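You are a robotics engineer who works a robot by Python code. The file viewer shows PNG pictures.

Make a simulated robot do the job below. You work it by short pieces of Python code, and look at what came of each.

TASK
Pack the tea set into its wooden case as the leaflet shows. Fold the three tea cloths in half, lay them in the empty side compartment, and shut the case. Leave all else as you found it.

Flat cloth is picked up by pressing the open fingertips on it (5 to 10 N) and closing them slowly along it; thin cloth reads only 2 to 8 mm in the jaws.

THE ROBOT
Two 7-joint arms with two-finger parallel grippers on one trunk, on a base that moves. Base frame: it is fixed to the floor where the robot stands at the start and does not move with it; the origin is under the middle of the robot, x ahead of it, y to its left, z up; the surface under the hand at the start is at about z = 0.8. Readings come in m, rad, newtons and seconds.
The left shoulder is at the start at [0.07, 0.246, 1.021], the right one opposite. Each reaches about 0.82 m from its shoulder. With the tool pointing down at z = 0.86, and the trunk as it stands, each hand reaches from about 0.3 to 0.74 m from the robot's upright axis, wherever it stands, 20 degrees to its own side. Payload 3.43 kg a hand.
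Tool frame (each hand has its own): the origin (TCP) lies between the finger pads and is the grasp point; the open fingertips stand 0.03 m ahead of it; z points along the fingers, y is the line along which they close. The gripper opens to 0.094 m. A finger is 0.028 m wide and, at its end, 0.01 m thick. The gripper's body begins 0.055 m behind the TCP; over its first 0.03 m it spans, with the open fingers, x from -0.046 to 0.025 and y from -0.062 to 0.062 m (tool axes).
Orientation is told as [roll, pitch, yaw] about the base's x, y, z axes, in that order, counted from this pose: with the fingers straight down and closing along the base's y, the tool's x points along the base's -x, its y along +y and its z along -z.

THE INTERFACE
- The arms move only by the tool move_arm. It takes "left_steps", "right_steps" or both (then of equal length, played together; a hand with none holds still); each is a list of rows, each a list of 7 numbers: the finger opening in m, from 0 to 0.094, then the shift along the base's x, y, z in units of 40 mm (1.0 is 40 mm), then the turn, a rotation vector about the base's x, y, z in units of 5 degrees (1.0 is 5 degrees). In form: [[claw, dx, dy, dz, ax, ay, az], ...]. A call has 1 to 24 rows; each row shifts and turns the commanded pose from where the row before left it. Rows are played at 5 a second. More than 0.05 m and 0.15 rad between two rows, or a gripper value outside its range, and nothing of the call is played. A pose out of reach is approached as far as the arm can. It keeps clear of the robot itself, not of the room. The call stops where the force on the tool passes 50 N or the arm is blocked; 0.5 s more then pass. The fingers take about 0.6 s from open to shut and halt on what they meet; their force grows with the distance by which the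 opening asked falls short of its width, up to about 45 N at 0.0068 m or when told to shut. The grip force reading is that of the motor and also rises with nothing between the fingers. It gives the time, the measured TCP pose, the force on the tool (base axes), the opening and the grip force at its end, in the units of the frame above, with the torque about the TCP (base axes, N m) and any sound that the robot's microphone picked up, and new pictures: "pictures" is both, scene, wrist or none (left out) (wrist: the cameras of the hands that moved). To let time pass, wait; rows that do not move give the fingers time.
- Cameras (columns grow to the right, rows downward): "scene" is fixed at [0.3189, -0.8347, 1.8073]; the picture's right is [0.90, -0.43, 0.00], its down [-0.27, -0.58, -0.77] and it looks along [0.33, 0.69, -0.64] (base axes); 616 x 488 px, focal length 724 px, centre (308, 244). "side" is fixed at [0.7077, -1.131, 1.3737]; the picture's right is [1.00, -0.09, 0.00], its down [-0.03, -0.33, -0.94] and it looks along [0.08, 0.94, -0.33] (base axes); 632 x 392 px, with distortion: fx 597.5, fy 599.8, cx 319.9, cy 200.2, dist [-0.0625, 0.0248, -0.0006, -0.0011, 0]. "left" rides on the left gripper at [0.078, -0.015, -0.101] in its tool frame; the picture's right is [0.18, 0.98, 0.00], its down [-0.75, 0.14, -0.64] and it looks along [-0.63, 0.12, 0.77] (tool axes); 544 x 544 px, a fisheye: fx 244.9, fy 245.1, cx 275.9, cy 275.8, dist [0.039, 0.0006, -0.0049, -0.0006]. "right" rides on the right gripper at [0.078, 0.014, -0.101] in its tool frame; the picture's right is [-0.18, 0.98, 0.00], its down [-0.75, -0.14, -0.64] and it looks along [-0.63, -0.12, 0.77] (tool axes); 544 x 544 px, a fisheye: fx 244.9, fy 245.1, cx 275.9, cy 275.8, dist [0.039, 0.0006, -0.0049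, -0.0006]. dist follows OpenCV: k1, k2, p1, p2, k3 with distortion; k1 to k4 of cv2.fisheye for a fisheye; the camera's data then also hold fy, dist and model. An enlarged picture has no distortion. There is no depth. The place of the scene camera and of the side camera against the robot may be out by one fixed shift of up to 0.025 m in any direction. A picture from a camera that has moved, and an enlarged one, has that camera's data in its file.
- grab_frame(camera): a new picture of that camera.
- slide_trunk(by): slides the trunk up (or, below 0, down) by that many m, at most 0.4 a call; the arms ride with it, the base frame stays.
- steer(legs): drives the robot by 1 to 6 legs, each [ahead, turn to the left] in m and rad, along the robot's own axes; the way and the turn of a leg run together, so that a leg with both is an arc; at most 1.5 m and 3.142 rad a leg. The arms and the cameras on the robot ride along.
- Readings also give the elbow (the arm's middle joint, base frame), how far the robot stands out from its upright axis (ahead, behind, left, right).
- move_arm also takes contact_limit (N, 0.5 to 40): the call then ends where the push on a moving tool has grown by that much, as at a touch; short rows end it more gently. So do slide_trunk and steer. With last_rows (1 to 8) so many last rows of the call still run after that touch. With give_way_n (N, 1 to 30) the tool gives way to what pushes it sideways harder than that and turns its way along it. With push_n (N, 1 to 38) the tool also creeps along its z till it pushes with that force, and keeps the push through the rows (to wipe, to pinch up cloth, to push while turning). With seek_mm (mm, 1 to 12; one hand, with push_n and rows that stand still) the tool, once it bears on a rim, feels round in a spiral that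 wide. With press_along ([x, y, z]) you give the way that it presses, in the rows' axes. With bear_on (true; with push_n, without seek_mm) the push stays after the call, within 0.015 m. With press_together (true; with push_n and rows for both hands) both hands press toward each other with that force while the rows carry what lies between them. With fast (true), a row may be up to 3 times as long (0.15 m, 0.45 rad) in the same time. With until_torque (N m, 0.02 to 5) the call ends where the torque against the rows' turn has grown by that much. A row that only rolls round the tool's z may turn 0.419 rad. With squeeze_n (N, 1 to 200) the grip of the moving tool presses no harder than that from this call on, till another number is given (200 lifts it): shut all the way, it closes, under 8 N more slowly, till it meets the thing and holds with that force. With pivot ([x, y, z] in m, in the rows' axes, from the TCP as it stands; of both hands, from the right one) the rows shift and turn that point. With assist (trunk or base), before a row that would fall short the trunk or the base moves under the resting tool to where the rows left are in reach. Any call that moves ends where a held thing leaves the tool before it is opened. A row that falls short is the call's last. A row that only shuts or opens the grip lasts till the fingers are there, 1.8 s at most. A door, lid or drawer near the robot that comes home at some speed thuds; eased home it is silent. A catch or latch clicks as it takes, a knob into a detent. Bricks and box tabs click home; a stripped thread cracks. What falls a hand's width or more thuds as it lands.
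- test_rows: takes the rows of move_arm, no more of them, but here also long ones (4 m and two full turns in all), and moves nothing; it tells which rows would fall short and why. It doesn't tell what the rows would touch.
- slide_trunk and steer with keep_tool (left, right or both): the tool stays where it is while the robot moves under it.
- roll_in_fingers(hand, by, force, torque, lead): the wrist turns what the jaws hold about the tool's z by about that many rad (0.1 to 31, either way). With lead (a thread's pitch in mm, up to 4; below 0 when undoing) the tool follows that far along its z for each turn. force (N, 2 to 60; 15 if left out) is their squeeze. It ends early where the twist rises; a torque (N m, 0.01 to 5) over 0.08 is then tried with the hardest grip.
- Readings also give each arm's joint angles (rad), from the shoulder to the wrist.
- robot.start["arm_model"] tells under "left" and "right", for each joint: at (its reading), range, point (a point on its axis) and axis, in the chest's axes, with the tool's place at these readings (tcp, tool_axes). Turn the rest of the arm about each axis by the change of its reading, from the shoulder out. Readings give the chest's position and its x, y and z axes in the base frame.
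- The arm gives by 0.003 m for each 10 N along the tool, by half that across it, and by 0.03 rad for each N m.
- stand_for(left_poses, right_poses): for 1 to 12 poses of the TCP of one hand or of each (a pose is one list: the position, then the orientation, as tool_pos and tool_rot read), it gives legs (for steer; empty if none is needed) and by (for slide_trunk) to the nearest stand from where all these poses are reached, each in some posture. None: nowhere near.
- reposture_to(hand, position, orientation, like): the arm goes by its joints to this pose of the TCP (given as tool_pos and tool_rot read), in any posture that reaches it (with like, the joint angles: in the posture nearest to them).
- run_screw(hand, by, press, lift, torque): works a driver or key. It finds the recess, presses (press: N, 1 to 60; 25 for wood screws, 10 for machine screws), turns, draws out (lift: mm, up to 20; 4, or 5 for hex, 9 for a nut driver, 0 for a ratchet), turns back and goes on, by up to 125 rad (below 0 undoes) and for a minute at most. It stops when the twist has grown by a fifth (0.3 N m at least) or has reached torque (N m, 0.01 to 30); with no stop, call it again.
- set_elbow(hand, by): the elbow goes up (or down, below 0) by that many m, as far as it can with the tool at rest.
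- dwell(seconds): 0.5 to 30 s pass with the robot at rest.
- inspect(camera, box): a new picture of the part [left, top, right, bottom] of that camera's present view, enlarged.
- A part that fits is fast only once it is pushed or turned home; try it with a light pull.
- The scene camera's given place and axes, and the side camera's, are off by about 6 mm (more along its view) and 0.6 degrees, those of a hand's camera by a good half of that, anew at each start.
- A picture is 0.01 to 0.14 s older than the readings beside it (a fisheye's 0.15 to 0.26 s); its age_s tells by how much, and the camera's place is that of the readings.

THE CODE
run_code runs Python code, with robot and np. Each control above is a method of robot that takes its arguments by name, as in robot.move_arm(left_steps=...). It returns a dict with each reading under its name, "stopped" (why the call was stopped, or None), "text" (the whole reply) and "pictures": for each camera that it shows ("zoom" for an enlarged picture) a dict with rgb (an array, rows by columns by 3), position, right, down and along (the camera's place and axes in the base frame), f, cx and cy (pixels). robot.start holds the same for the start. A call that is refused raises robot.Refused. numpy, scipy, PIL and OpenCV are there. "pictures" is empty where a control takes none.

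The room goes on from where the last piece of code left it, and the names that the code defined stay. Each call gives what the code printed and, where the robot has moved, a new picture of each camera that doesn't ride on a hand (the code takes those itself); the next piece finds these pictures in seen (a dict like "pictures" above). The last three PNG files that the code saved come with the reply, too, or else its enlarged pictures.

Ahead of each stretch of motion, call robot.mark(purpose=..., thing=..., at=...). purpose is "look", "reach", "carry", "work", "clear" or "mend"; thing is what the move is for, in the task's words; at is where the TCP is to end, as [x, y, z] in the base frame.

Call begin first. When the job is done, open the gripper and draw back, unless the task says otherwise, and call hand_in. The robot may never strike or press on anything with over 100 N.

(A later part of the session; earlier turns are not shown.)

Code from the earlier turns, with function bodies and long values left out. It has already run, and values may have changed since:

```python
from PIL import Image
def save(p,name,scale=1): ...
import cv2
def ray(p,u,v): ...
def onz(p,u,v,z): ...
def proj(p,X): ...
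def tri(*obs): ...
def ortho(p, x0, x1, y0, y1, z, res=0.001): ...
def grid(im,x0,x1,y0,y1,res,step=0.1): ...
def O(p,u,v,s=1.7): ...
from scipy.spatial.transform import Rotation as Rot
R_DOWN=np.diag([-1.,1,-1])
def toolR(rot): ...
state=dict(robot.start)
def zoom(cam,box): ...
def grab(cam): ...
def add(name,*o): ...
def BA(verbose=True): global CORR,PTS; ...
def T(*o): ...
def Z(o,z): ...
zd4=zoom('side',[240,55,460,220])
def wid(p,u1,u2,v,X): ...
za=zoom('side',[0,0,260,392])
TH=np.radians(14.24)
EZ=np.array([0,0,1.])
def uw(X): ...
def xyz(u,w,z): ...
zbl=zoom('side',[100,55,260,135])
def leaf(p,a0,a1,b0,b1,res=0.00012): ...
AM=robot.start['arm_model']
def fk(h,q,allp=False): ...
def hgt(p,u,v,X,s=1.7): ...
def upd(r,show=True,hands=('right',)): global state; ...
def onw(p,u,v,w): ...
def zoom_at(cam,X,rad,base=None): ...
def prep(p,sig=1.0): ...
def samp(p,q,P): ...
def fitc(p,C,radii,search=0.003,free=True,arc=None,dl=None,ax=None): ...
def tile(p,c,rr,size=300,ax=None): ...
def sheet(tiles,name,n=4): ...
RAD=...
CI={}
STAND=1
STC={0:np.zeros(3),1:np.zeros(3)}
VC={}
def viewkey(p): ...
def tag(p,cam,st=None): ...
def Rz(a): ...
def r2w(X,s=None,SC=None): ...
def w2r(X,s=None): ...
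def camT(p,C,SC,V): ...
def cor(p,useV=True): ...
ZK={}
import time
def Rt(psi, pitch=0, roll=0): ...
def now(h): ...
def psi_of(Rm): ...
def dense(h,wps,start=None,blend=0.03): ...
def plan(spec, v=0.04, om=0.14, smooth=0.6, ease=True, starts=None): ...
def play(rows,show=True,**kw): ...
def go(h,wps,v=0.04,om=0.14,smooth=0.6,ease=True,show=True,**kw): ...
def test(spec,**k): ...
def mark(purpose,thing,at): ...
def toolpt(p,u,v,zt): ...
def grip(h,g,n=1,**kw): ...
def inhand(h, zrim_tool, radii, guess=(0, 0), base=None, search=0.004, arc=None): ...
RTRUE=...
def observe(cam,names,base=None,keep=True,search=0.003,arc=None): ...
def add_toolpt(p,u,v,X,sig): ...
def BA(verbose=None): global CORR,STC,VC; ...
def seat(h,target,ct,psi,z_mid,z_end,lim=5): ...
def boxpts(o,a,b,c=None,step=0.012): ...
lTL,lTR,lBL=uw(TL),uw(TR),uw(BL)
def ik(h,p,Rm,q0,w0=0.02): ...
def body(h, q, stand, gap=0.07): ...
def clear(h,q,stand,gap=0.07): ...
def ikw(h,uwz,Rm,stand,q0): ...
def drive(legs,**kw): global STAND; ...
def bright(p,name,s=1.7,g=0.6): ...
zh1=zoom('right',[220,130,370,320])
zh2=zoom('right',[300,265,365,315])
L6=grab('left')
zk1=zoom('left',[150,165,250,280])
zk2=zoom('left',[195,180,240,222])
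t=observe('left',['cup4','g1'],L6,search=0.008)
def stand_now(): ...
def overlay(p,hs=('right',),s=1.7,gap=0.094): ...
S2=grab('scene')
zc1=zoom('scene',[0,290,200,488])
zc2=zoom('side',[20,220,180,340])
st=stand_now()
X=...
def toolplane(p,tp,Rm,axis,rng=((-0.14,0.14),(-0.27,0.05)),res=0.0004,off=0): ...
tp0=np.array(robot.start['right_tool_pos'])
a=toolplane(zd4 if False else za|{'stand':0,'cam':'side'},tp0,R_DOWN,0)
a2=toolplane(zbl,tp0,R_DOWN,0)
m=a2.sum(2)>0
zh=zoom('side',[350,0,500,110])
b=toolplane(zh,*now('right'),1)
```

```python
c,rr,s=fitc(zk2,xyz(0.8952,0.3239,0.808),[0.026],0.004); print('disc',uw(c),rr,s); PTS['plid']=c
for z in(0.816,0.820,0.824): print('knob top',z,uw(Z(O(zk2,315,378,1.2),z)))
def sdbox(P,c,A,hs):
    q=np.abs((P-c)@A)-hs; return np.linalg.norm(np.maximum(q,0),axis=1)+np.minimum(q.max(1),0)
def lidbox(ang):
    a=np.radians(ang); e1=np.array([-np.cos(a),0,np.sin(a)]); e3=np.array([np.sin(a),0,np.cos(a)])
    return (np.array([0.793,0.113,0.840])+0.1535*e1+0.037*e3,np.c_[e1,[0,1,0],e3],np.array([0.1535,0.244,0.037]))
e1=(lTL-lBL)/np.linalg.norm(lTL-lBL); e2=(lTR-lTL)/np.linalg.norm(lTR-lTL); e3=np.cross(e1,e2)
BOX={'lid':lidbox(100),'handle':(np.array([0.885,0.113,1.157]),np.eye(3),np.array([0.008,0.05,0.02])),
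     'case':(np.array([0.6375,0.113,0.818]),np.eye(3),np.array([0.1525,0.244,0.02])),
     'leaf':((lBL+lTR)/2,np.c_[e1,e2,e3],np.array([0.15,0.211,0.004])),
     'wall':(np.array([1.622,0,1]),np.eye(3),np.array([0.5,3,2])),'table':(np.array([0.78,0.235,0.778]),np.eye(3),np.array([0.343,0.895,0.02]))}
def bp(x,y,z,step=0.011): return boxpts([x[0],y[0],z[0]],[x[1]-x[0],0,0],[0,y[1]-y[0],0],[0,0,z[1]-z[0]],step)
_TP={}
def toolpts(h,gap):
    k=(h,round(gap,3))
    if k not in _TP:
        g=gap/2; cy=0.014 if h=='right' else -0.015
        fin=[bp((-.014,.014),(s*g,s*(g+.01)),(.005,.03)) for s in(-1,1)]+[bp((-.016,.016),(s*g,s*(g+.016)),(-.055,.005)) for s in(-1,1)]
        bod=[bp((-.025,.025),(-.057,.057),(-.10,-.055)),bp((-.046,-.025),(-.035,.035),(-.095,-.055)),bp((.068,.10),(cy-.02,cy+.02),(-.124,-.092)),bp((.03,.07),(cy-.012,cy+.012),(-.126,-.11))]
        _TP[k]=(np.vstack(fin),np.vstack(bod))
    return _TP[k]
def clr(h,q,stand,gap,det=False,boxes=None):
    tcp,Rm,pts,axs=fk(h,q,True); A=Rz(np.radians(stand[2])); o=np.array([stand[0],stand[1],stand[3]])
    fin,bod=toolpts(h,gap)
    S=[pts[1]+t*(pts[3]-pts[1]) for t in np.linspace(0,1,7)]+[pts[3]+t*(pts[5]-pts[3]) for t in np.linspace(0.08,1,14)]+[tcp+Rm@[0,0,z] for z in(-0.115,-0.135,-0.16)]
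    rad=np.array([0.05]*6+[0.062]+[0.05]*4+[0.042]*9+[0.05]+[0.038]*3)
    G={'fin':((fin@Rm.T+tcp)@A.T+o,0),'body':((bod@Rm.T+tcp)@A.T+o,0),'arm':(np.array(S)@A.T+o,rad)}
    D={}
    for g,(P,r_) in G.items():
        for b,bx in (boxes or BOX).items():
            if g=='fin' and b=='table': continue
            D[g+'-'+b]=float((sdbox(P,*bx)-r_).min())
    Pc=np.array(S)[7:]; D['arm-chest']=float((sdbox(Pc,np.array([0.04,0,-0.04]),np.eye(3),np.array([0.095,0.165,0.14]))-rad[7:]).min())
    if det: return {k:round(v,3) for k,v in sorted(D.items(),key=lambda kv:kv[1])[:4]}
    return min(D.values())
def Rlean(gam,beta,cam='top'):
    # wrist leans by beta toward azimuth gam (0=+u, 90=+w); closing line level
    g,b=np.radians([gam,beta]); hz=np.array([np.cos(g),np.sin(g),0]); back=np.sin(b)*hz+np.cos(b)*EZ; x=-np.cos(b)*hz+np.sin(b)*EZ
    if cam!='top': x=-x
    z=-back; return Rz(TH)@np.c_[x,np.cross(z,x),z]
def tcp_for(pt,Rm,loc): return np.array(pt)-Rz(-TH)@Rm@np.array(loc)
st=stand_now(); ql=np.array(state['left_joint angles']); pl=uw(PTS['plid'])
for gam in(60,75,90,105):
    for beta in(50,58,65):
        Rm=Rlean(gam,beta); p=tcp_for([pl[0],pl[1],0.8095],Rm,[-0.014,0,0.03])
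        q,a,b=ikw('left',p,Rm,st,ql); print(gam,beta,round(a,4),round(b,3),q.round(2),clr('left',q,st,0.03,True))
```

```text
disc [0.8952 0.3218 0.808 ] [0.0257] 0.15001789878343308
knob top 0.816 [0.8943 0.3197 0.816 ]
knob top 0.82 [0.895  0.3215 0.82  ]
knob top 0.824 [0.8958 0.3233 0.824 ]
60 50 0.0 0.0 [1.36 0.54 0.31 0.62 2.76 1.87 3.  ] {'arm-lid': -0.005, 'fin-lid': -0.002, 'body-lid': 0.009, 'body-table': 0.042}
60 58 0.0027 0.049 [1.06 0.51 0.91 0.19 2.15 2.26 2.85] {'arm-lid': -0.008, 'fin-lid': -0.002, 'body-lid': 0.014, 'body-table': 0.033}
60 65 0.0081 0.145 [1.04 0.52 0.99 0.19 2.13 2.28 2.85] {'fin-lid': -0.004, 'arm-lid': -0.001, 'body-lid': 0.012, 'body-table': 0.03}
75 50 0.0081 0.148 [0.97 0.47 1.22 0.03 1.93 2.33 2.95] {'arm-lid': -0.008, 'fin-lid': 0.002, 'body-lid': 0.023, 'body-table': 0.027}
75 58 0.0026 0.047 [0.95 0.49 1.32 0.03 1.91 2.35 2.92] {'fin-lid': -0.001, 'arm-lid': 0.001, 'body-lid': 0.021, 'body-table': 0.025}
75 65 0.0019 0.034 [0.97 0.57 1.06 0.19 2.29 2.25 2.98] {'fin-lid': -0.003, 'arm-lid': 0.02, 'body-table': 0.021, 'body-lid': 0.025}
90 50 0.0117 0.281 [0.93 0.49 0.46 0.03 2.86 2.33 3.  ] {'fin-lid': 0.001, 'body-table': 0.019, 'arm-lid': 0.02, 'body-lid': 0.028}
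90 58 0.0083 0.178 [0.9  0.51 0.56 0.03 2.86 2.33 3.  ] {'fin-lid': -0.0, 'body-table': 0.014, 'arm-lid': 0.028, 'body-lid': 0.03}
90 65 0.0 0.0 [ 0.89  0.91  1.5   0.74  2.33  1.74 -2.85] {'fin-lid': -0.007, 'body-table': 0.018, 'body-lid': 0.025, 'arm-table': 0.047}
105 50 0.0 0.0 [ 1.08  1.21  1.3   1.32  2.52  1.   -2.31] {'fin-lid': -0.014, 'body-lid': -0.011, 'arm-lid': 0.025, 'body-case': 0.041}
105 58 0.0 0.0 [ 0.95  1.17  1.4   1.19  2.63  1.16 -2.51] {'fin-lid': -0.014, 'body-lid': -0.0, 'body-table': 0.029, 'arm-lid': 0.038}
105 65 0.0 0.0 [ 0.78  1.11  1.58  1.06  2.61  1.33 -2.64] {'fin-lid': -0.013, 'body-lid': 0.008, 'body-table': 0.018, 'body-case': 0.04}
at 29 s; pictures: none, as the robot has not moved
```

```python
for o in(O(zk1,511,500),O(zk1,518,900),O(zh2,566,100),O(zh2,573,580)): print(uw(Z(o,0.827)),uw(Z(o,0.835)))
print('top back corner',uw(Z(O(zk1,503,245),1.130)),uw(Z(O(zk1,503,245),1.135)),'top front',uw(Z(O(zk1,189,205),1.143)))
print('right corner',uw(Z(O(zh1,640,352),0.827)),uw(Z(O(zh1,640,352),0.835)))
def ikfast(h,p,Rm,q0,it=40):
    rg=np.array(AM[h]['range']); q=np.clip(np.array(q0,float),rg[:,0]+.02,rg[:,1]-.02)
    for i in range(it):
        t,Rr,pts,axs=fk(h,q,True); e=np.r_[p-t,0.2*Rot.from_matrix(Rm@Rr.T).as_rotvec()]
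        if np.abs(e).max()<1e-4: break
        J=np.vstack([np.cross(axs,t-pts).T,0.2*axs.T])
        dq=J.T@np.linalg.solve(J@J.T+2e-4*np.eye(6),e); q=np.clip(q+dq*min(1,0.4/np.abs(dq).max()),rg[:,0]+.02,rg[:,1]-.02)
    return q,np.abs(e).max()
def fk(h,q,allp=False):
    m=AM[h]
    if '_a' not in m:
        m['_a']=np.array(m['axis']);m['_a']/=np.linalg.norm(m['_a'],axis=1)[:,None]; m['_p']=np.array(m['point']); m['_K']=np.array([np.cross(np.eye(3),a) for a in m['_a']]); m['_K2']=m['_K']@m['_K']; m['_q']=np.array(m['at']); m['_t']=np.array(m['tcp']); m['_R']=np.array(m['tool_axes']).T
    d=np.array(q)-m['_q']; Ri=np.eye(3)+np.sin(d)[:,None,None]*m['_K']+(1-np.cos(d))[:,None,None]*m['_K2']
    Rm=np.eye(3); t=np.zeros(3); pts=np.zeros((7,3)); axs=np.zeros((7,3))
    for i in range(7):
        p=m['_p'][i]; pts[i]=Rm@p+t; axs[i]=Rm@m['_a'][i]; Rm=Rm@Ri[i]; t=pts[i]-Rm@p
    return (Rm@m['_t']+t,Rm@m['_R'],pts,axs) if allp else (Rm@m['_t']+t,Rm@m['_R'])
print(fk('left',state['left_joint angles'])[0],np.array(state['left_tool_pos'])-state['chest position'])
def ikw(h,uwz,Rm,stand,q0):
    A=Rz(-np.radians(stand[2])); return ikfast(h,A@(np.array(uwz)-[stand[0],stand[1],stand[3]]),A@Rz(-TH)@Rm,q0)
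def selfmotion(h,q,steps=14,ds=0.15):
    p,Rm=fk(h,q); out=[q]
    for sg in(1,-1):
        qq=q.copy(); n0=None
        for i in range(steps):
            t,Rr,pts,axs=fk(h,qq,True); n=np.linalg.svd(np.vstack([np.cross(axs,t-pts).T,0.2*axs.T]))[2][-1]
            n=n*(sg*np.sign(n[2]+1e-9) if n0 is None else np.sign(n@n0)); n0=n
            q2,e=ikfast(h,p,Rm,qq+ds*n,8)
            if e>5e-4 or np.linalg.norm(q2-qq)<ds*0.3: break
            qq=q2; out.append(qq)
    return out
def best(h,p,Rm,st,gap,seeds):
    res=[]
    for q0 in seeds:
        q,e=ikw(h,p,Rm,st,q0)
        if e<5e-4: res+=[(clr(h,x,st,gap),x) for x in selfmotion(h,q,8,0.3)]; break
    return max(res,key=lambda r:r[0]) if res else (-1,None)
def ustand(th): th=np.radians(th); return 0.412-(-0.06*np.cos(th)+0.11*abs(np.sin(th)))
seedsL=[ql,np.array([1.3,0.3,1.0,0.8,1.5,1.5,-1.]),np.array([1.3,0.8,1.0,0.8,1.5,1.5,1.]),np.array([1.3,0.8,1.0,0.8,1.5,1.5,-2.5])]
t0=time.time(); out=[]
for th in(0,-20,-40):
  for w in(0.1,0.25,0.4):
    stx=(ustand(th),w,th,1.24); o=[]
    for gam in(0,25,50,70):
        for beta in(35,50):
            Rm=Rlean(gam,beta,'top' if gam>40 else 'bottom'); p=tcp_for([pl[0],pl[1],0.8095],Rm,[-0.014 if gam>40 else 0.014,0,0.03])
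            c,q=best('left',p,Rm,stx,0.026,seedsL); o.append((round(c,3),gam,beta))
    print(np.round(stx,2),sorted(o)[::-1][:3])
print(time.time()-t0)
```

```text
[0.8665 0.2833 0.827 ] [0.8685 0.2878 0.835 ]
[0.8662 0.1341 0.827 ] [0.8682 0.1412 0.835 ]
[0.8655 0.0629 0.827 ] [0.867  0.0564 0.835 ]
[0.8661 0.1916 0.827 ] [0.8676 0.183  0.835 ]
top back corner [0.9424 0.4728 1.13  ] [0.9436 0.4748 1.135 ] top front [0.9236 0.4766 1.143 ]
right corner [ 0.8646 -0.1296  0.827 ] [ 0.8661 -0.1329  0.835 ]
[ 0.5637  0.4796 -0.0899] [ 0.4332  0.6001 -0.0904]
[0.47 0.1  0.   1.24] [(0.003, 25, 50), (-0.0, 50, 50), (-0.001, 25, 35)]
[0.47 0.25 0.   1.24] [(0.01, 0, 50), (0.007, 0, 35), (0.003, 25, 50)]
[0.47 0.4  0.   1.24] [(0.007, 0, 35), (0.003, 25, 50), (-0.0, 50, 50)]
[  0.43   0.1  -20.     1.24] [(0.003, 25, 50), (0.001, 0, 50), (-0.0, 50, 50)]
[  0.43   0.25 -20.     1.24] [(0.01, 0, 50), (0.007, 0, 35), (0.003, 25, 50)]
[  0.43   0.4  -20.     1.24] [(0.01, 0, 50), (0.007, 0, 35), (0.003, 25, 50)]
[  0.39   0.1  -40.     1.24] [(0.003, 25, 50), (-0.0, 50, 50), (-0.001, 25, 35)]
[  0.39   0.25 -40.     1.24] [(0.011, 0, 50), (0.007, 0, 35), (0.003, 25, 50)]
[  0.39   0.4  -40.     1.24] [(0.01, 0, 50), (0.007, 0, 35), (0.003, 25, 50)]
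1.5476710796356201
at 29 s; pictures: none, as the robot has not moved
```

```python
print('bottom back corner',uw(Z(O(zk1,503,245),0.827)),'hinge corner',uw(Z(O(zk1,189,205),0.842)))
def toolpts(h,gap):
    k=(h,round(gap,3),2)
    if k not in _TP:
        g=gap/2; cy=0.014 if h=='right' else -0.015
        fin=[bp((-.014,.014),(s*g,s*(g+.01)),(.005,.03)) for s in(-1,1)]+[bp((-.016,.016),(s*g,s*(g+.015)),(-.055,.005)) for s in(-1,1)]
        bod=[bp((-.025,.025),(-.057,.057),(-.10,-.055)),bp((-.046,-.025),(-.035,.035),(-.095,-.055)),bp((.068,.10),(cy-.02,cy+.02),(-.124,-.092)),bp((.03,.07),(cy-.012,cy+.012),(-.126,-.11))]
        _TP[k]=(np.vstack(fin),np.vstack(bod))
    return _TP[k]
def score(h,q,st,gap):
    D=clr(h,q,st,gap,True); rg=np.array(AM[h]['range']); jm=np.minimum(q-rg[:,0],rg[:,1]-q)[[0,1,2,4,5,6]].min()
    return min(min(v+(0.018 if k.startswith('fin') else 0.008 if k.startswith('body') else 0) for k,v in D.items()),jm*0.15)
rng=np.random.default_rng(0)
def best(h,p,Rm,st,gap,n=5):
    rg=np.array(AM[h]['range']); res=[]; found=0
    for i in range(n*3):
        q0=np.r_[1.3,0.6,rng.uniform(0.3,1.5),0.8,rng.uniform(-2.5,2.5),rng.choice([-1.5,1.5]),rng.uniform(-2.5,2.5)]
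        q,e=ikw(h,p,Rm,st,q0)
        if e<5e-4 and (q[5]>0)==(h=='left'):
            res+=[(score(h,x,st,gap),x) for x in selfmotion(h,q,7,0.3)]; found+=1
            if found>=2: break
    return max(res,key=lambda r:r[0]) if res else (-1,None)
def scan(h,pt,stx,gams,betas,cams,gap,locf,top=3):
    o=[]
    for gam in gams:
        for beta in betas:
            for cam in cams:
                Rm=Rlean(gam,beta,cam); p=tcp_for(pt,Rm,locf(cam)); c,q=best(h,p,Rm,stx,gap); o.append((round(c,3),gam,beta,cam,q))
    o.sort(key=lambda x:-x[0]); print('stand',np.round(stx,2))
    for x in o[:top]:
        if x[4] is not None: print('  ',x[:4],x[4].round(2),clr(h,x[4],stx,gap,True))
locK=lambda cam:[-0.014 if cam=='top' else 0.014,0,0.03]
t0=time.time(); pt=[pl[0],pl[1],0.8095]
scan('left',pt,st,(60,70,80),(45,55,65),('top',),0.024,locK,4)
for stx in[(0.47,0.0,0,1.2),(0.47,0.15,0,1.24),(0.47,0.25,0,1.24),(0.43,0.25,-20,1.24),(0.43,0.35,-20,1.24),(0.44,0.4,0,1.2)]:
    scan('left',pt,stx,(-10,0,15),(35,45),('bottom',),0.026,locK,2)
print(time.time()-t0)
```

```text
bottom back corner [0.8657 0.3554 0.827 ] hinge corner [0.7947 0.357  0.842 ]
stand [ 0.43 -0.03 -0.36  1.26]
   (0.013, 80, 55, 'top') [ 0.96  0.92  1.52  0.83  2.07  1.7  -2.77] {'fin-lid': -0.0, 'body-lid': 0.005, 'body-table': 0.034, 'arm-lid': 0.043}
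   (0.009, 60, 45, 'top') [ 0.98  0.84  1.68  0.83  1.57  1.86 -2.89] {'fin-lid': -0.0, 'body-lid': 0.001, 'arm-lid': 0.033, 'body-table': 0.049}
   (0.008, 70, 45, 'top') [ 1.31  0.88  0.98  0.95  2.26  1.52 -2.78] {'fin-lid': -0.001, 'body-lid': 0.0, 'arm-lid': 0.03, 'body-table': 0.049}
   (0.007, 80, 45, 'top') [ 0.88  1.03  1.74  1.08  1.85  1.51 -2.49] {'fin-lid': -0.002, 'body-lid': -0.001, 'arm-lid': 0.025, 'body-table': 0.049}
stand [0.47 0.   0.   1.2 ]
   (-0.005, 15, 45, 'bottom') [ 1.22  0.82  1.44  1.15  1.14  2.23 -0.23] {'arm-lid': -0.005, 'fin-lid': 0.004, 'body-lid': 0.022, 'arm-wall': 0.036}
   (-0.008, 15, 35, 'bottom') [1.37 0.93 1.27 1.38 1.31 1.91 0.03] {'arm-lid': -0.008, 'fin-lid': 0.002, 'body-lid': 0.005, 'body-table': 0.062}
stand [0.47 0.15 0.   1.24]
   (0.022, 15, 45, 'bottom') [1.46 0.39 0.84 1.1  1.93 1.72 0.1 ] {'fin-lid': 0.004, 'body-lid': 0.022, 'arm-lid': 0.023, 'arm-wall': 0.036}
   (0.013, 15, 35, 'bottom') [1.27 0.62 1.3  1.34 1.41 1.73 0.36] {'fin-lid': 0.002, 'body-lid': 0.005, 'arm-lid': 0.019, 'body-table': 0.062}
stand [0.47 0.25 0.   1.24]
   (0.022, 15, 45, 'bottom') [1.16 0.28 1.41 0.98 1.39 1.95 0.26] {'fin-lid': 0.004, 'body-lid': 0.022, 'arm-wall': 0.036, 'body-table': 0.037}
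   (0.017, 0, 45, 'bottom') [ 1.19  0.15  1.35  0.85  1.24  2.12 -0.04] {'fin-lid': 0.009, 'arm-lid': 0.017, 'arm-wall': 0.031, 'body-lid': 0.031}
stand [  0.43   0.25 -20.     1.24]
   (0.027, 0, 45, 'bottom') [0.94 0.69 1.77 1.2  1.02 2.17 0.06] {'fin-lid': 0.009, 'arm-wall': 0.031, 'body-lid': 0.032, 'arm-lid': 0.032}
   (0.022, 15, 45, 'bottom') [1.46 0.71 0.91 1.28 1.99 1.56 0.33] {'fin-lid': 0.004, 'body-lid': 0.022, 'arm-wall': 0.036, 'body-table': 0.037}
stand [  0.43   0.35 -20.     1.24]
   (0.027, 0, 45, 'bottom') [1.46 0.25 0.76 0.96 2.13 1.71 0.12] {'fin-lid': 0.009, 'arm-lid': 0.029, 'arm-wall': 0.031, 'body-lid': 0.032}
   (0.022, -10, 45, 'bottom') [ 1.2   0.31  1.35  0.88  1.33  2.07 -0.01] {'fin-lid': 0.005, 'arm-lid': 0.022, 'body-lid': 0.025, 'arm-wall': 0.033}
stand [0.44 0.4  0.   1.2 ]
   (0.013, 15, 35, 'bottom') [ 0.91 -0.27  2.35  0.64  0.09  2.35  0.11] {'fin-lid': 0.002, 'body-lid': 0.005, 'arm-lid': 0.017, 'body-table': 0.062}
2.397418737411499
at 29 s; pictures: none, as the robot has not moved
```

```python
c4=uw(PTS['cup4']); c3=uw(PTS['cup3']); PTS['caddy']=onz(cor(CI['caddy'][0][0]),*CI['caddy'][0][1:],0.860); cd=uw(PTS['caddy']); print(c4,c3,cd)
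locC=lambda cam:[0,0,0.02]
for stx in[(0.47,0.3,0,1.26),(0.43,0.25,-20,1.26),(0.43,0.35,-20,1.26),(0.40,0.3,-35,1.26),(0.40,0.4,-35,1.26),(0.38,0.35,-45,1.26),(0.38,0.45,-45,1.2)]:
    scan('left',[c4[0],c4[1],0.83],stx,(0,15,30),(35,45,55),('bottom',),0.058,locC,2)
print('cup3')
for stx in[st,(0.47,-0.03,0,1.26),(0.47,-0.15,0,1.26),(0.43,-0.05,20,1.26),(0.43,-0.15,20,1.26)]:
    scan('right',[c3[0],c3[1],0.83],stx,(-60,-90,-120),(0,15,30,45),('bottom','top'),0.06,locC,2)
print('caddy')
for stx in[st,(0.47,-0.03,0,1.26)]:
    scan('right',[cd[0],cd[1],0.85],stx,(0,-45,-90),(0,15),('bottom','top'),0.07,locC,2)
scan('left',pt,st,(65,72,80,88),(56,60,64),('top',),0.021,locK,6)
```

```text
[0.8941 0.1989 0.8398] [ 1.0193 -0.1218  0.8399] [ 1.0212 -0.2198  0.86  ]
stand [0.47 0.3  0.   1.26]
   (-0.034, 30, 35, 'bottom') [ 1.29 -0.14  1.04  0.79  1.98  1.4   0.78] {'arm-lid': -0.034, 'fin-lid': -0.004, 'body-lid': -0.001, 'body-table': 0.066}
   (-0.036, 30, 45, 'bottom') [ 1.08 -0.22  1.42  0.44  1.59  1.76  0.51] {'arm-lid': -0.036, 'fin-lid': -0.005, 'body-lid': 0.013, 'body-table': 0.041}
stand [  0.43   0.25 -20.     1.26]
   (0.003, 30, 55, 'bottom') [1.06 0.5  1.47 0.94 1.83 1.68 0.52] {'fin-lid': -0.007, 'arm-lid': 0.003, 'body-table': 0.014, 'body-lid': 0.026}
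   (-0.002, 30, 45, 'bottom') [1.18 0.57 1.33 1.15 1.86 1.45 0.73] {'fin-lid': -0.005, 'arm-lid': -0.002, 'body-lid': 0.013, 'body-table': 0.041}
stand [  0.43   0.35 -20.     1.26]
   (-0.002, 30, 45, 'bottom') [1.13 0.24 1.44 0.81 1.78 1.53 0.75] {'fin-lid': -0.005, 'arm-lid': -0.002, 'body-lid': 0.013, 'body-table': 0.041}
   (-0.013, 30, 35, 'bottom') [1.2  0.29 1.37 1.01 1.69 1.37 0.99] {'arm-lid': -0.013, 'fin-lid': -0.004, 'body-lid': -0.001, 'body-table': 0.066}
stand [  0.4    0.3  -35.     1.26]
   (0.011, 30, 55, 'bottom') [1.03 0.76 1.49 1.05 1.98 1.56 0.57] {'fin-lid': -0.007, 'body-table': 0.014, 'arm-lid': 0.015, 'body-lid': 0.026}
   (0.008, 30, 45, 'bottom') [1.02 0.83 1.56 1.24 1.79 1.42 0.81] {'fin-lid': -0.005, 'arm-lid': 0.008, 'body-lid': 0.013, 'body-table': 0.041}
stand [  0.4    0.4  -35.     1.26]
   (0.011, 30, 55, 'bottom') [1.1  0.4  1.39 0.68 2.08 1.61 0.56] {'fin-lid': -0.007, 'arm-lid': 0.011, 'body-table': 0.014, 'body-lid': 0.026}
   (0.01, 30, 45, 'bottom') [1.02 0.51 1.67 0.93 1.68 1.5  0.84] {'fin-lid': -0.005, 'arm-lid': 0.01, 'body-lid': 0.013, 'body-table': 0.041}
stand [  0.38   0.35 -45.     1.26]
   (0.012, 30, 45, 'bottom') [0.95 0.95 1.64 1.23 1.84 1.38 0.83] {'fin-lid': -0.005, 'arm-lid': 0.012, 'body-lid': 0.013, 'body-table': 0.041}
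   (-0.003, 30, 35, 'bottom') [1.15 0.99 1.39 1.39 1.82 1.19 1.05] {'fin-lid': -0.004, 'arm-lid': -0.003, 'body-lid': -0.001, 'body-table': 0.066}
stand [  0.38   0.45 -45.     1.2 ]
   (0.014, 30, 45, 'bottom') [0.74 0.6  2.38 1.11 1.1  1.82 0.93] {'fin-lid': -0.004, 'body-lid': 0.013, 'arm-lid': 0.016, 'body-table': 0.04}
   (0.007, 30, 35, 'bottom') [1.3  0.77 1.4  1.24 1.8  1.3  1.16] {'fin-lid': -0.004, 'body-lid': -0.001, 'arm-lid': 0.007, 'body-table': 0.066}
cup3
stand [ 0.43 -0.03 -0.36  1.26]
   (0.01, -60, 15, 'bottom') [ 1.52 -0.    0.49  0.71 -0.02 -1.14 -1.57] {'arm-leaf': 0.01, 'arm-wall': 0.026, 'body-wall': 0.026, 'arm-lid': 0.037}
   (0.01, -60, 15, 'top') [ 1.57 -0.19 -0.    0.71  0.61 -1.13  1.36] {'arm-leaf': 0.01, 'arm-lid': 0.019, 'arm-wall': 0.026, 'body-wall': 0.026}
stand [ 0.47 -0.03  0.    1.26]
   (0.026, -60, 15, 'bottom') [ 1.74 -0.19  0.06  1.09  0.56 -0.89 -1.91] {'arm-wall': 0.026, 'body-wall': 0.026, 'arm-lid': 0.026, 'arm-leaf': 0.034}
   (0.026, -60, 15, 'top') [ 1.55  0.24  0.81  1.09 -0.56 -1.02  1.82] {'arm-wall': 0.026, 'body-wall': 0.026, 'arm-leaf': 0.028, 'fin-wall': 0.046}
stand [ 0.47 -0.15  0.    1.26]
   (0.025, -60, 15, 'bottom') [ 1.55 -0.21  0.48  0.78 -0.04 -1.02 -1.38] {'arm-leaf': 0.025, 'arm-wall': 0.026, 'body-wall': 0.026, 'fin-wall': 0.046}
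   (0.024, -60, 15, 'top') [ 1.53 -0.18  0.57  0.78 -0.15 -1.04  1.81] {'arm-leaf': 0.024, 'arm-wall': 0.026, 'body-wall': 0.026, 'fin-wall': 0.046}
stand [ 0.43 -0.05 20.    1.26]
   (0.033, -90, 15, 'bottom') [ 1.82  0.59  0.42  1.48 -0.56 -0.53 -0.91] {'arm-leaf': 0.033, 'body-wall': 0.046, 'arm-wall': 0.053, 'fin-wall': 0.058}
   (0.033, -90, 15, 'top') [ 1.91  0.23  0.02  1.48  0.54 -0.48  1.44] {'arm-leaf': 0.033, 'arm-lid': 0.035, 'body-wall': 0.046, 'arm-wall': 0.053}
stand [ 0.43 -0.15 20.    1.26]
   (0.035, -90, 30, 'bottom') [ 1.68  0.52  0.56  1.37 -0.14 -0.44 -1.31] {'arm-leaf': 0.035, 'body-wall': 0.046, 'arm-wall': 0.053, 'fin-wall': 0.058}
   (0.035, -90, 30, 'top') [ 1.77  0.36  0.33  1.37  0.46 -0.45  1.42] {'arm-leaf': 0.035, 'body-wall': 0.046, 'arm-wall': 0.053, 'fin-wall': 0.058}
caddy
stand [ 0.43 -0.03 -0.36  1.26]
   (0.036, -90, 15, 'bottom') [ 1.77  0.13  0.21  1.08  0.26 -0.83 -1.48] {'arm-leaf': 0.036, 'body-wall': 0.044, 'fin-wall': 0.051, 'arm-wall': 0.051}
   (0.036, -90, 15, 'top') [ 1.77  0.12  0.19  1.08  0.29 -0.83  1.65] {'arm-leaf': 0.036, 'body-wall': 0.044, 'fin-wall': 0.051, 'arm-wall': 0.051}
stand [ 0.47 -0.03  0.    1.26]
   (0.049, -90, 15, 'bottom') [ 1.89  0.06  0.07  1.36  0.51 -0.66 -1.72] {'body-wall': 0.044, 'arm-leaf': 0.049, 'fin-wall': 0.051, 'arm-wall': 0.051}
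   (0.049, -90, 15, 'top') [ 1.86  0.26  0.31  1.36 -0.04 -0.65  1.76] {'body-wall': 0.044, 'arm-leaf': 0.049, 'fin-wall': 0.051, 'arm-wall': 0.051}
stand [ 0.43 -0.03 -0.36  1.26]
   (np.float64(0.02), 80, 60, 'top') [ 0.69  0.79  2.2   0.66  1.5   2.01 -2.87] {'fin-lid': 0.002, 'body-lid': 0.015, 'body-table': 0.026, 'arm-lid': 0.052}
   (0.018, 88, 64, 'top') [ 0.95  0.89  1.38  0.72  2.38  1.75 -2.88] {'fin-lid': -0.0, 'body-table': 0.02, 'body-lid': 0.025, 'arm-table': 0.05}
   (0.014, 80, 56, 'top') [ 0.98  0.91  1.47  0.8   2.12  1.72 -2.8 ] {'fin-lid': 0.001, 'body-lid': 0.006, 'body-table': 0.033, 'arm-lid': 0.045}
   (0.01, 88, 56, 'top') [ 0.79  1.    1.78  0.95  2.06  1.58 -2.61] {'fin-lid': -0.002, 'body-lid': 0.002, 'body-table': 0.033, 'arm-lid': 0.042}
   (np.float64(0.009), 88, 60, 'top') [ 1.4   0.49 -0.17  0.84 -2.69  1.87  2.94] {'fin-lid': -0.001, 'body-lid': 0.014, 'arm-lid': 0.017, 'body-table': 0.026}
   (np.float64(0.003), 65, 56, 'top') [1.15 0.57 0.7  0.38 2.46 2.1  2.98] {'fin-lid': 0.003, 'arm-lid': 0.005, 'body-lid': 0.015, 'body-table': 0.033}
at 29 s; pictures: none, as the robot has not moved
```

```python
zgl=zoom('side',[188,270,228,297]); save(zgl,'a.png',1.4)
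def simulate(h,wps,gap,st=None,q0=None,show=True,**k):
    st=st or stand_now(); rows=plan({h:wps},**k)[h]; q=np.array(state[h+'_joint angles'] if q0 is None else q0); p,Rm=now(h); out=[]
    Rc=Rz(STC[STAND][2])
    for i,rw in enumerate(rows):
        p=p+Rc@rw[1:4]*0.04; Rm=Rot.from_rotvec(Rc@np.radians(rw[4:]*5)).as_matrix()@Rm
        q,e=ikw(h,uw(p),Rm,st,q); D=clr(h,q,st,gap if gap else rw[0],True); out.append((i,e,q,D))
    if show:
        worst={}
        for i,e,q,D in out:
            for k_,v in D.items():
                if k_ not in worst or v<worst[k_][0]: worst[k_]=(v,i)
        print('sim: max err %.4f'%max(o[1] for o in out),'q end',out[-1][2].round(2),dict(sorted(worst.items(),key=lambda kv:kv[1])[:5]))
    return out
RP=Rlean(80,60,'top'); LOC=[-0.014,0,0.03]
hz=np.array([np.cos(np.radians(80)),np.sin(np.radians(80)),0]); nz=np.array([hz[1],-hz[0],0])
pl=uw(PTS['plid']); corner=np.array([pl[0],pl[1],0.811])-0.004*hz+0.0015*nz
hov=tcp_for(corner+0.045*hz+0.008*nz+[0,0,0.03],RP,LOC)
wps=[((0.94,0.52,1.10),Rlean(180,0,'top'),0.07),((0.91,0.51,0.99),Rlean(110,28,'top'),0.04),(hov,RP,0.024)]
print(psi_of(Rlean(180,0,'top')),hov,tcp_for(corner,RP,LOC))
o=simulate('left',wps+[(tcp_for(corner,RP,LOC),RP)],None); test({'left':wps+[(tcp_for(corner,RP,LOC),RP)]})
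```

```text
180.0 [0.915  0.3792 0.8681] [0.8993 0.3362 0.8381]
sim: max err 0.0065 q end [ 1.08  0.83  1.16  0.68  2.37  1.8  -2.95] {'fin-lid': (0.001, 28), 'body-lid': (0.012, 28), 'body-table': (0.028, 28), 'arm-lid': (0.048, 28), 'fin-wall': (0.07, 0)}
29 rows: every row is in reach
at 29 s; pictures: scene, side, a.png
```

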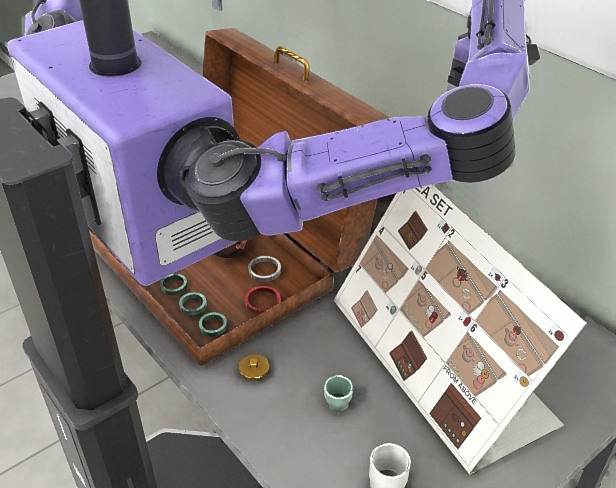

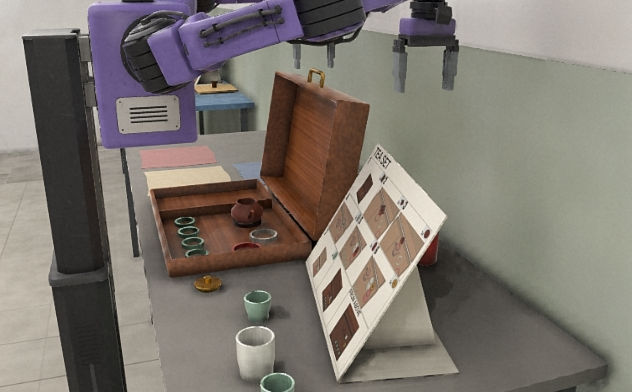

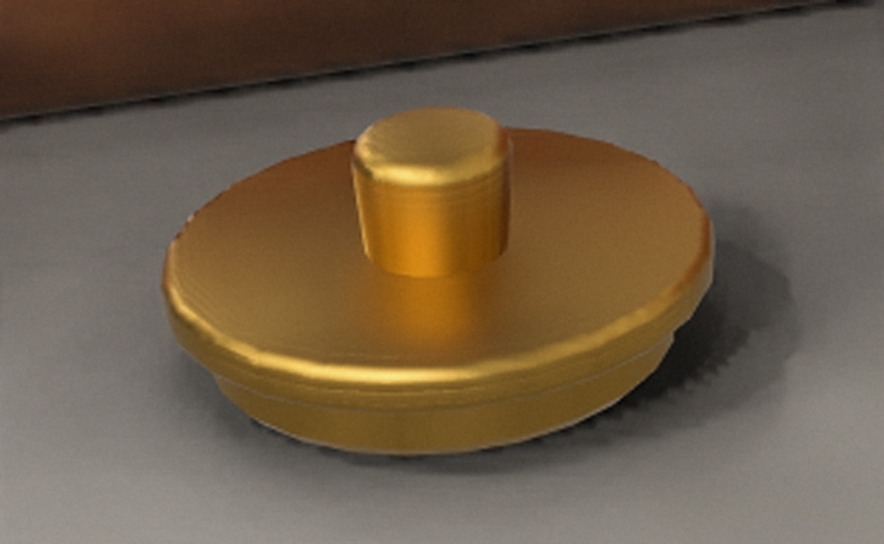

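```python
mark('reach','teapot lid',tcp_for(corner,RP,LOC))
r=go('left',wps,v=0.035,om=0.145)
L7=grab('left'); bright(L7,'a.png',1.7,0.75)
print(clr('left',np.array(state['left_joint angles']),stand_now(),0.024,True))
```

```text
t=35.8 stopped=None
 left uw=[0.9143 0.3883 0.874 ] rot=[ 0.3 58.6 96.1] F=[-3.6, 3.4, 1.1] T=[-0.07, -0.26, 0.36] gap=0.0251 gf=0.0
   q=[1.052, 0.827, 1.379, 0.501, 2.08, 2.032, -3.011] elbow=[0.6847 0.4133 1.147 ]
 base [0.4179, 0.0766, 0.242] chest [ 0.4246 -0.0236  1.2593]
 left hand out of reach, approached as far as the arm can: row 13 (row 13: joint 7 at its end (1 is at the shoulder); short by 0.009 m and 0.035 rad) | left joints allow a turn about the tool's z of: [0.0, -6.109]
{'fin-lid': 0.014, 'body-lid': 0.058, 'body-table': 0.065, 'arm-lid': 0.073}
at 36 s; pictures: scene, side, a.png
```

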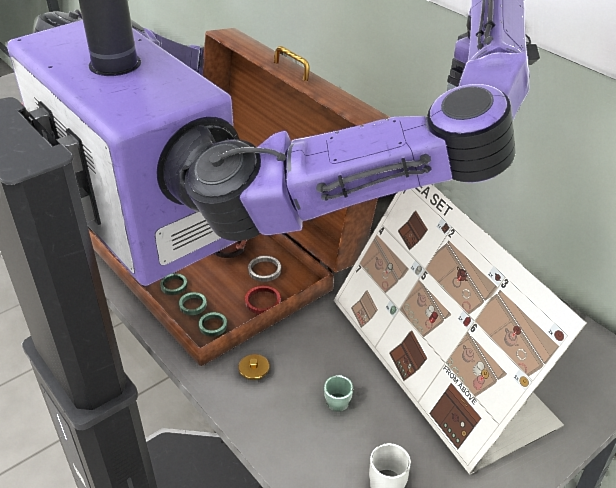

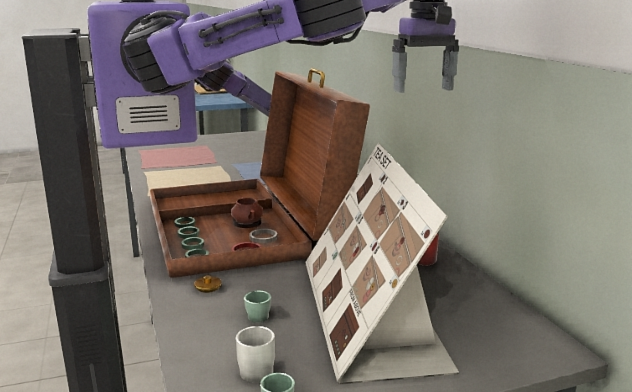

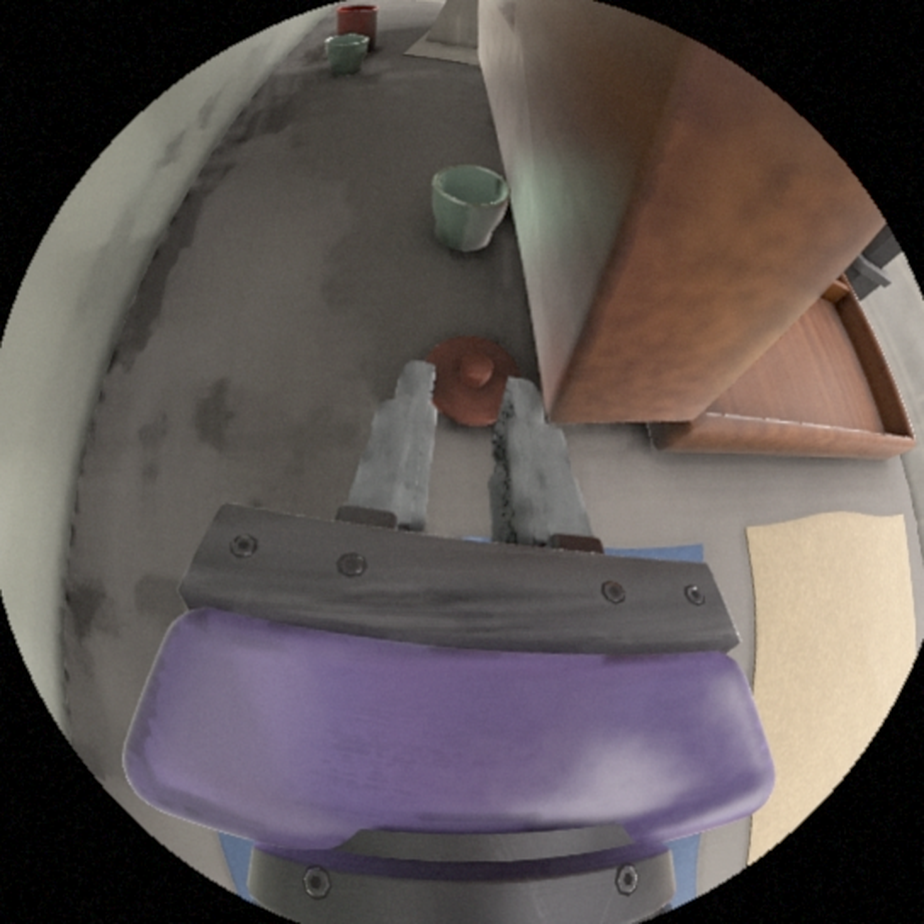

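```python
zn=zoom('left',[225,185,335,275]); bright(zn,'a.png',1.8,0.7)
t=observe('left',['cup4'],L7,search=0.005)
zd_=zoom_at('left',PTS['plid'],0.034,L7); c,rr,s=fitc(zd_,PTS['plid'],[0.0257],0.005,arc=[(14+215,14+325),(14+60,14+120)]); print(uw(c),rr,s); t.append(tile(zd_,c,rr)); sheet(t,'b.png',2)
st=stand_now(); q=np.array(state['left_joint angles'])
for gam,beta in((80,60),(83,60),(86,61)):
    Rm=Rlean(gam,beta,'top'); p=tcp_for(corner,Rm,LOC); q1,e=ikw('left',p,Rm,st,q)
    for x in sorted(selfmotion('left',q1,5,0.3),key=lambda x:x[2])[::2]:
        el=Rz(np.radians(st[2]))@fk('left',x,True)[2][3]+[st[0],st[1],st[3]]
        print(gam,round(e,4),x.round(2),el.round(3),clr('left',x,st,0.024,True))
```

```text
left cup4 [ 3.5 -3.8] [21.1 24.2] 0.57
[0.8977 0.3187 0.808 ] [0.026] 0.18969901423586688
80 0.0 [ 1.06  0.83  1.21  0.68  2.33  1.81 -2.94] [0.682 0.413 1.145] {'fin-lid': 0.001, 'body-lid': 0.012, 'body-table': 0.028, 'arm-lid': 0.048}
80 0.0 [ 0.89  0.85  1.65  0.68  1.98  1.86 -2.87] [0.666 0.416 1.126] {'fin-lid': 0.001, 'body-lid': 0.012, 'body-table': 0.028, 'arm-lid': 0.048}
80 0.0 [ 0.72  0.81  2.09  0.68  1.62  1.96 -2.84] [0.653 0.411 1.105] {'fin-lid': 0.001, 'body-lid': 0.012, 'body-table': 0.028, 'arm-lid': 0.048}
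80 0.0 [ 0.59  0.73  2.49  0.68  1.23  2.09 -2.86] [0.645 0.399 1.084] {'fin-lid': 0.001, 'body-lid': 0.012, 'body-table': 0.028, 'arm-lid': 0.048}
83 0.0 [ 1.15  0.85  1.02  0.76  2.54  1.71 -2.93] [0.683 0.419 1.159] {'fin-lid': 0.0, 'body-lid': 0.011, 'body-table': 0.028, 'arm-lid': 0.046}
83 0.0 [ 0.96  0.89  1.46  0.76  2.2   1.75 -2.83] [0.664 0.425 1.139] {'fin-lid': 0.0, 'body-lid': 0.011, 'body-table': 0.028, 'arm-lid': 0.047}
83 0.0 [ 0.76  0.88  1.9   0.76  1.86  1.82 -2.78] [0.648 0.424 1.117] {'fin-lid': 0.0, 'body-lid': 0.011, 'body-table': 0.028, 'arm-lid': 0.046}
83 0.0 [ 0.6   0.81  2.33  0.76  1.5   1.94 -2.76] [0.636 0.414 1.094] {'fin-lid': 0.0, 'body-lid': 0.011, 'body-table': 0.028, 'arm-lid': 0.046}
86 0.0 [ 1.22  0.84  0.82  0.79  2.74  1.67 -2.96] [0.688 0.42  1.169] {'fin-lid': -0.001, 'body-lid': 0.013, 'body-table': 0.026, 'arm-lid': 0.046}
86 0.0 [ 1.04  0.91  1.27  0.79  2.41  1.68 -2.84] [0.666 0.43  1.15 ] {'fin-lid': -0.001, 'body-lid': 0.013, 'body-table': 0.026, 'arm-lid': 0.046}
86 0.0 [ 0.83  0.92  1.71  0.79  2.08  1.73 -2.76] [0.647 0.431 1.128] {'fin-lid': -0.001, 'body-lid': 0.013, 'body-table': 0.026, 'arm-lid': 0.046}
86 0.0 [ 0.63  0.88  2.15  0.79  1.74  1.83 -2.72] [0.633 0.425 1.104] {'fin-lid': -0.001, 'body-lid': 0.013, 'body-table': 0.026, 'arm-lid': 0.046}
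86 0.0 [ 0.49  0.78  2.55  0.79  1.37  1.96 -2.72] [0.623 0.411 1.08 ] {'fin-lid': -0.001, 'body-lid': 0.013, 'body-table': 0.026, 'arm-lid': 0.046}
at 36 s; pictures: a.png, b.png
```

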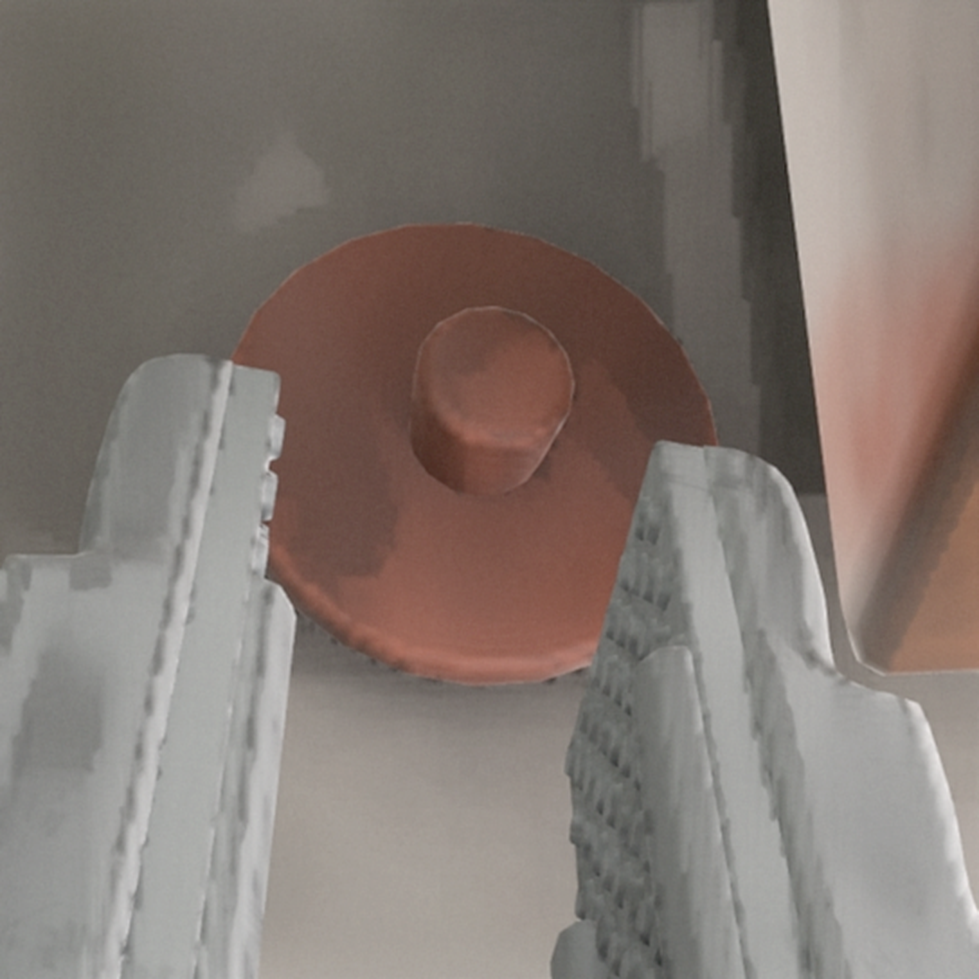

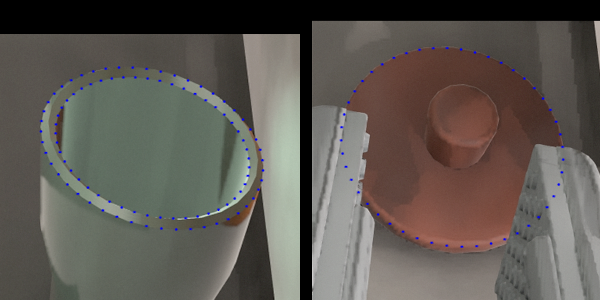

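```python
g=0.0251/2
for o,X in((O(zn,279,373,1.8),(.014,-g,.03)),(O(zn,658,441,1.8),(.014,g,.03)),(O(zn,567,765,1.8),(-.014,g,.03)),(O(zk1,494,386),(.014,-.047,.03)),(O(zk1,500,672),(-.014,-.047,.03))):
    print(toolpt(*o,0.03),X); add_toolpt(*o,X,0.0007)
CI['plid']=[(zd_,*proj(cor(zd_),c)[0])]; zd_['size']=(c,rr[0],cor(zd_)['position'])
c2,rr2,s=fitc(zk2,PTS['plid'],[0.0258],0.004); CI['plid'].append((zk2,*proj(cor(zk2),c2)[0])); zk2['size']=(c2,rr2[0],cor(zk2)['position']); RTRUE['plid']=0.0259; ZK['plid']=(0.8072,0.001)
add('pknob',O(zn,499,371,1.8),O(zk2,315,378,1.2)); ZK['pknob']=(0.8195,0.001)
add('lidBB',O(zn,862,668,1.8),O(zk1,503,245)); ZK['lidBB']=(0.827,0.002)
BA(['plid','pknob','cup4','lidBB','potIn'])
for o,X in((O(zn,279,373,1.8),(.014,-g,.03)),(O(zn,658,441,1.8),(.014,g,.03)),(O(zn,567,765,1.8),(-.014,g,.03))): print(toolpt(*o,0.03),X)
print(VC[viewkey(zn)]*1000, uw(now('left')[0]))
```

```text
[ 0.0145 -0.0142  0.03  ] (0.014, -0.01255, 0.03)
[0.0142 0.0122 0.03  ] (0.014, 0.01255, 0.03)
[-0.0139  0.0121  0.03  ] (-0.014, 0.01255, 0.03)
[ 0.015  -0.0484  0.03  ] (0.014, -0.047, 0.03)
[-0.0121 -0.0485  0.03  ] (-0.014, -0.047, 0.03)
scene [ -2.8   6.3 -22.3] [-0.85  0.16  0.12]
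side [ -3.    1.2 -17.3] [-0.25 -0.29 -0.09]
left [-1.4  1.5  1. ] [-0.03  0.29  0.13]
right [-2.9  2.4 -0.9] [ 0.08 -0.09  0.07]
stands {1: array([-1.6, -2.2,  1. ]), 2: array([ 1. , -2.1,  2. ])}
right [ 0.4 -0.2 -0.3 -0.9 -0.5 -0.1]
right [ 0.1  0.4  0.2  0.4 -0.4  0.2]
right [-0.1  0.2 -0.1 -0.   0.1  0.2]
plid [0.8957 0.3206 0.807 ] [('le', 0.1), ('le', 0.1)]
pknob [0.8955 0.3205 0.8195] []
cup4 [0.8947 0.1983 0.8398] [('le', 0.1), ('le', 0.1)]
lidBB [0.8659 0.3548 0.8275] []
potIn [0.6963 0.0912 0.8657] [('sc', 0.1), ('si', 0.1), ('le', 0.3)]
[ 0.0134 -0.013   0.03  ] (0.014, -0.01255, 0.03)
[0.0132 0.0134 0.03  ] (0.014, 0.01255, 0.03)
[-0.0149  0.0132  0.03  ] (-0.014, 0.01255, 0.03)
[-0.5668  0.3508 -0.4092  0.4147  0.1191 -1.1394] [0.914 0.387 0.874]
at 36 s; pictures: none, as the robot has not moved
```

```python
gam=82; RP=Rlean(gam,60,'top'); hz=np.array([np.cos(np.radians(gam)),np.sin(np.radians(gam)),0]); nz=np.array([hz[1],-hz[0],0])
pl=uw(PTS['plid']); corner=np.array([pl[0],pl[1],0.8108])-0.004*hz+0.0018*nz
print(clr('left',ikw('left',tcp_for(corner,RP,LOC),RP,st,q)[0],st,0.025,True))
pm=tcp_for(corner+0.022*hz+0.002*nz+[0,0,0.012],RP,LOC)
r=go('left',[(pm,RP)],v=0.012,om=0.03)
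print('aim',pm,'is',uw(now('left')[0]),np.degrees(Rot.from_matrix(now('left')[1]@RP.T).as_rotvec()))
zn2=zoom('left',[225,185,335,275]); bright(zn2,'a.png',1.5,0.7)
```

```text
{'fin-lid': 0.001, 'body-lid': 0.011, 'body-table': 0.028, 'arm-lid': 0.046}
t=37.1 stopped=None
 left uw=[0.9057 0.3577 0.8497] rot=[ 0.2 59.7 95.9] F=[-3.8, 3.6, 1.2] T=[-0.08, -0.27, 0.39] gap=0.0251 gf=0.1
   q=[0.998, 0.846, 1.417, 0.623, 2.15, 1.888, -2.929] elbow=[0.6755 0.4177 1.14  ]
 base [0.4179, 0.0767, 0.242] chest [ 0.4251 -0.0239  1.2593]
 left joints allow a turn about the tool's z of: [0.0, -6.109]
aim [0.9046 0.3567 0.8499] is [0.9054 0.3564 0.8497] [ 0.2838  0.1463 -0.4087]
at 37 s; pictures: scene, side, a.png
```

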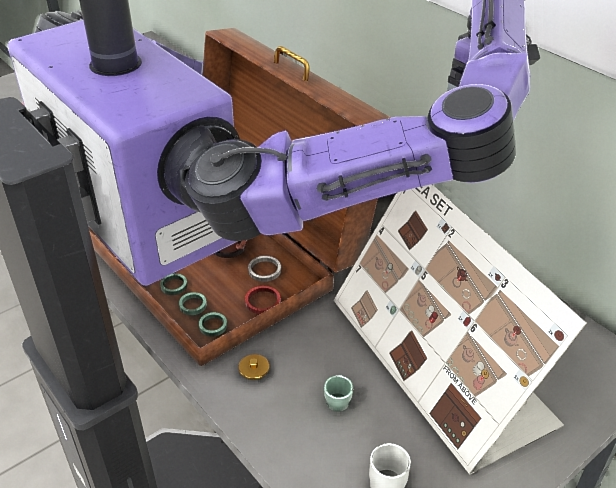

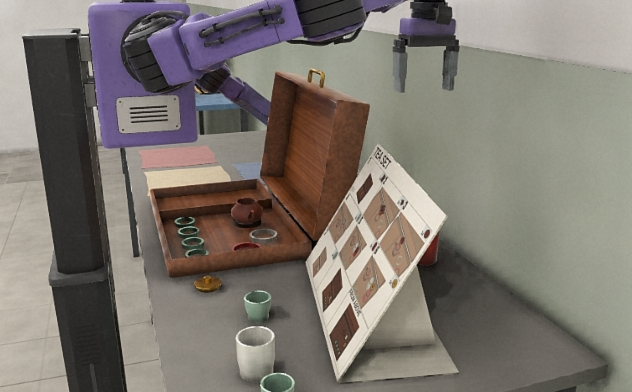

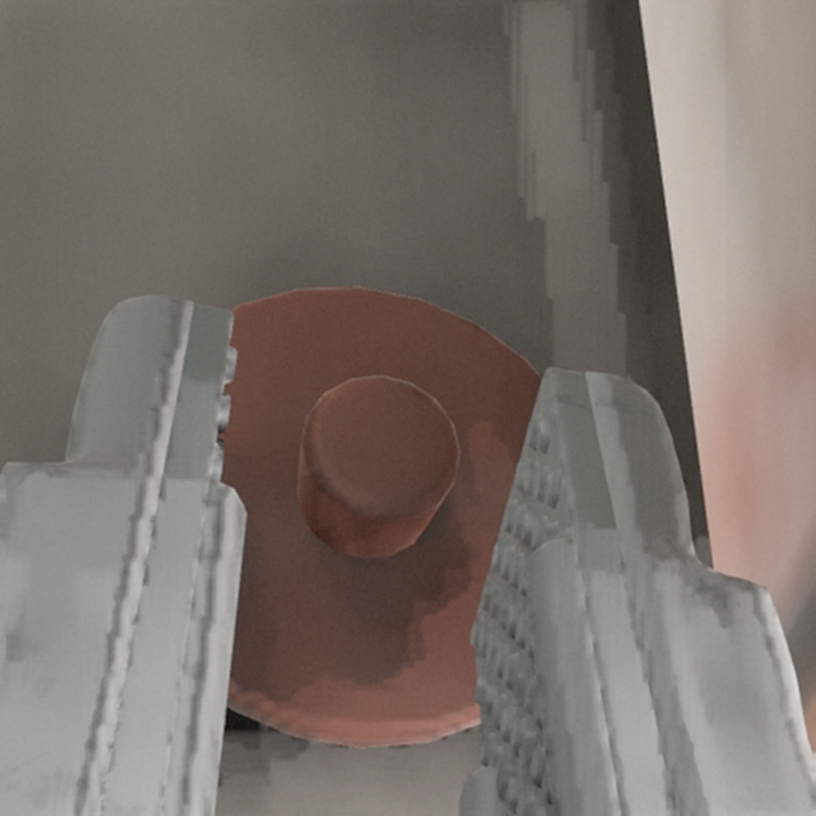

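```python
kb=uw(Z(O(zn2,381,447,1.5),0.8195)); print('knob',kb)
corner=np.array([kb[0],kb[1],0.8108])-0.004*hz+0.0018*nz
pg=tcp_for(corner,RP,LOC)
r=go('left',[(pg,RP)],v=0.005,ease=False,contact_limit=5)
print('aim',pg,'is',uw(now('left')[0]))
zn3=zoom('left',[215,185,345,315]); bright(zn3,'a.png',1.5,0.7)
```

```text
knob [0.8967 0.3191 0.8195]
t=38.9 stopped=None
 left uw=[0.9005 0.3352 0.8404] rot=[ 0.1 60.  96.5] F=[-3.6, 4.2, 6.1] T=[-0.27, -0.3, 0.43] gap=0.0248 gf=0.0
   q=[0.974, 0.88, 1.445, 0.744, 2.197, 1.763, -2.841] elbow=[0.668  0.4247 1.14  ]
 base [0.4179, 0.0767, 0.242] chest [ 0.4244 -0.0243  1.2594]
 left joints allow a turn about the tool's z of: [0.175, -5.934]
aim [0.9005 0.3337 0.8379] is [0.9003 0.3339 0.8404]
at 39 s; pictures: scene, side, a.png
```

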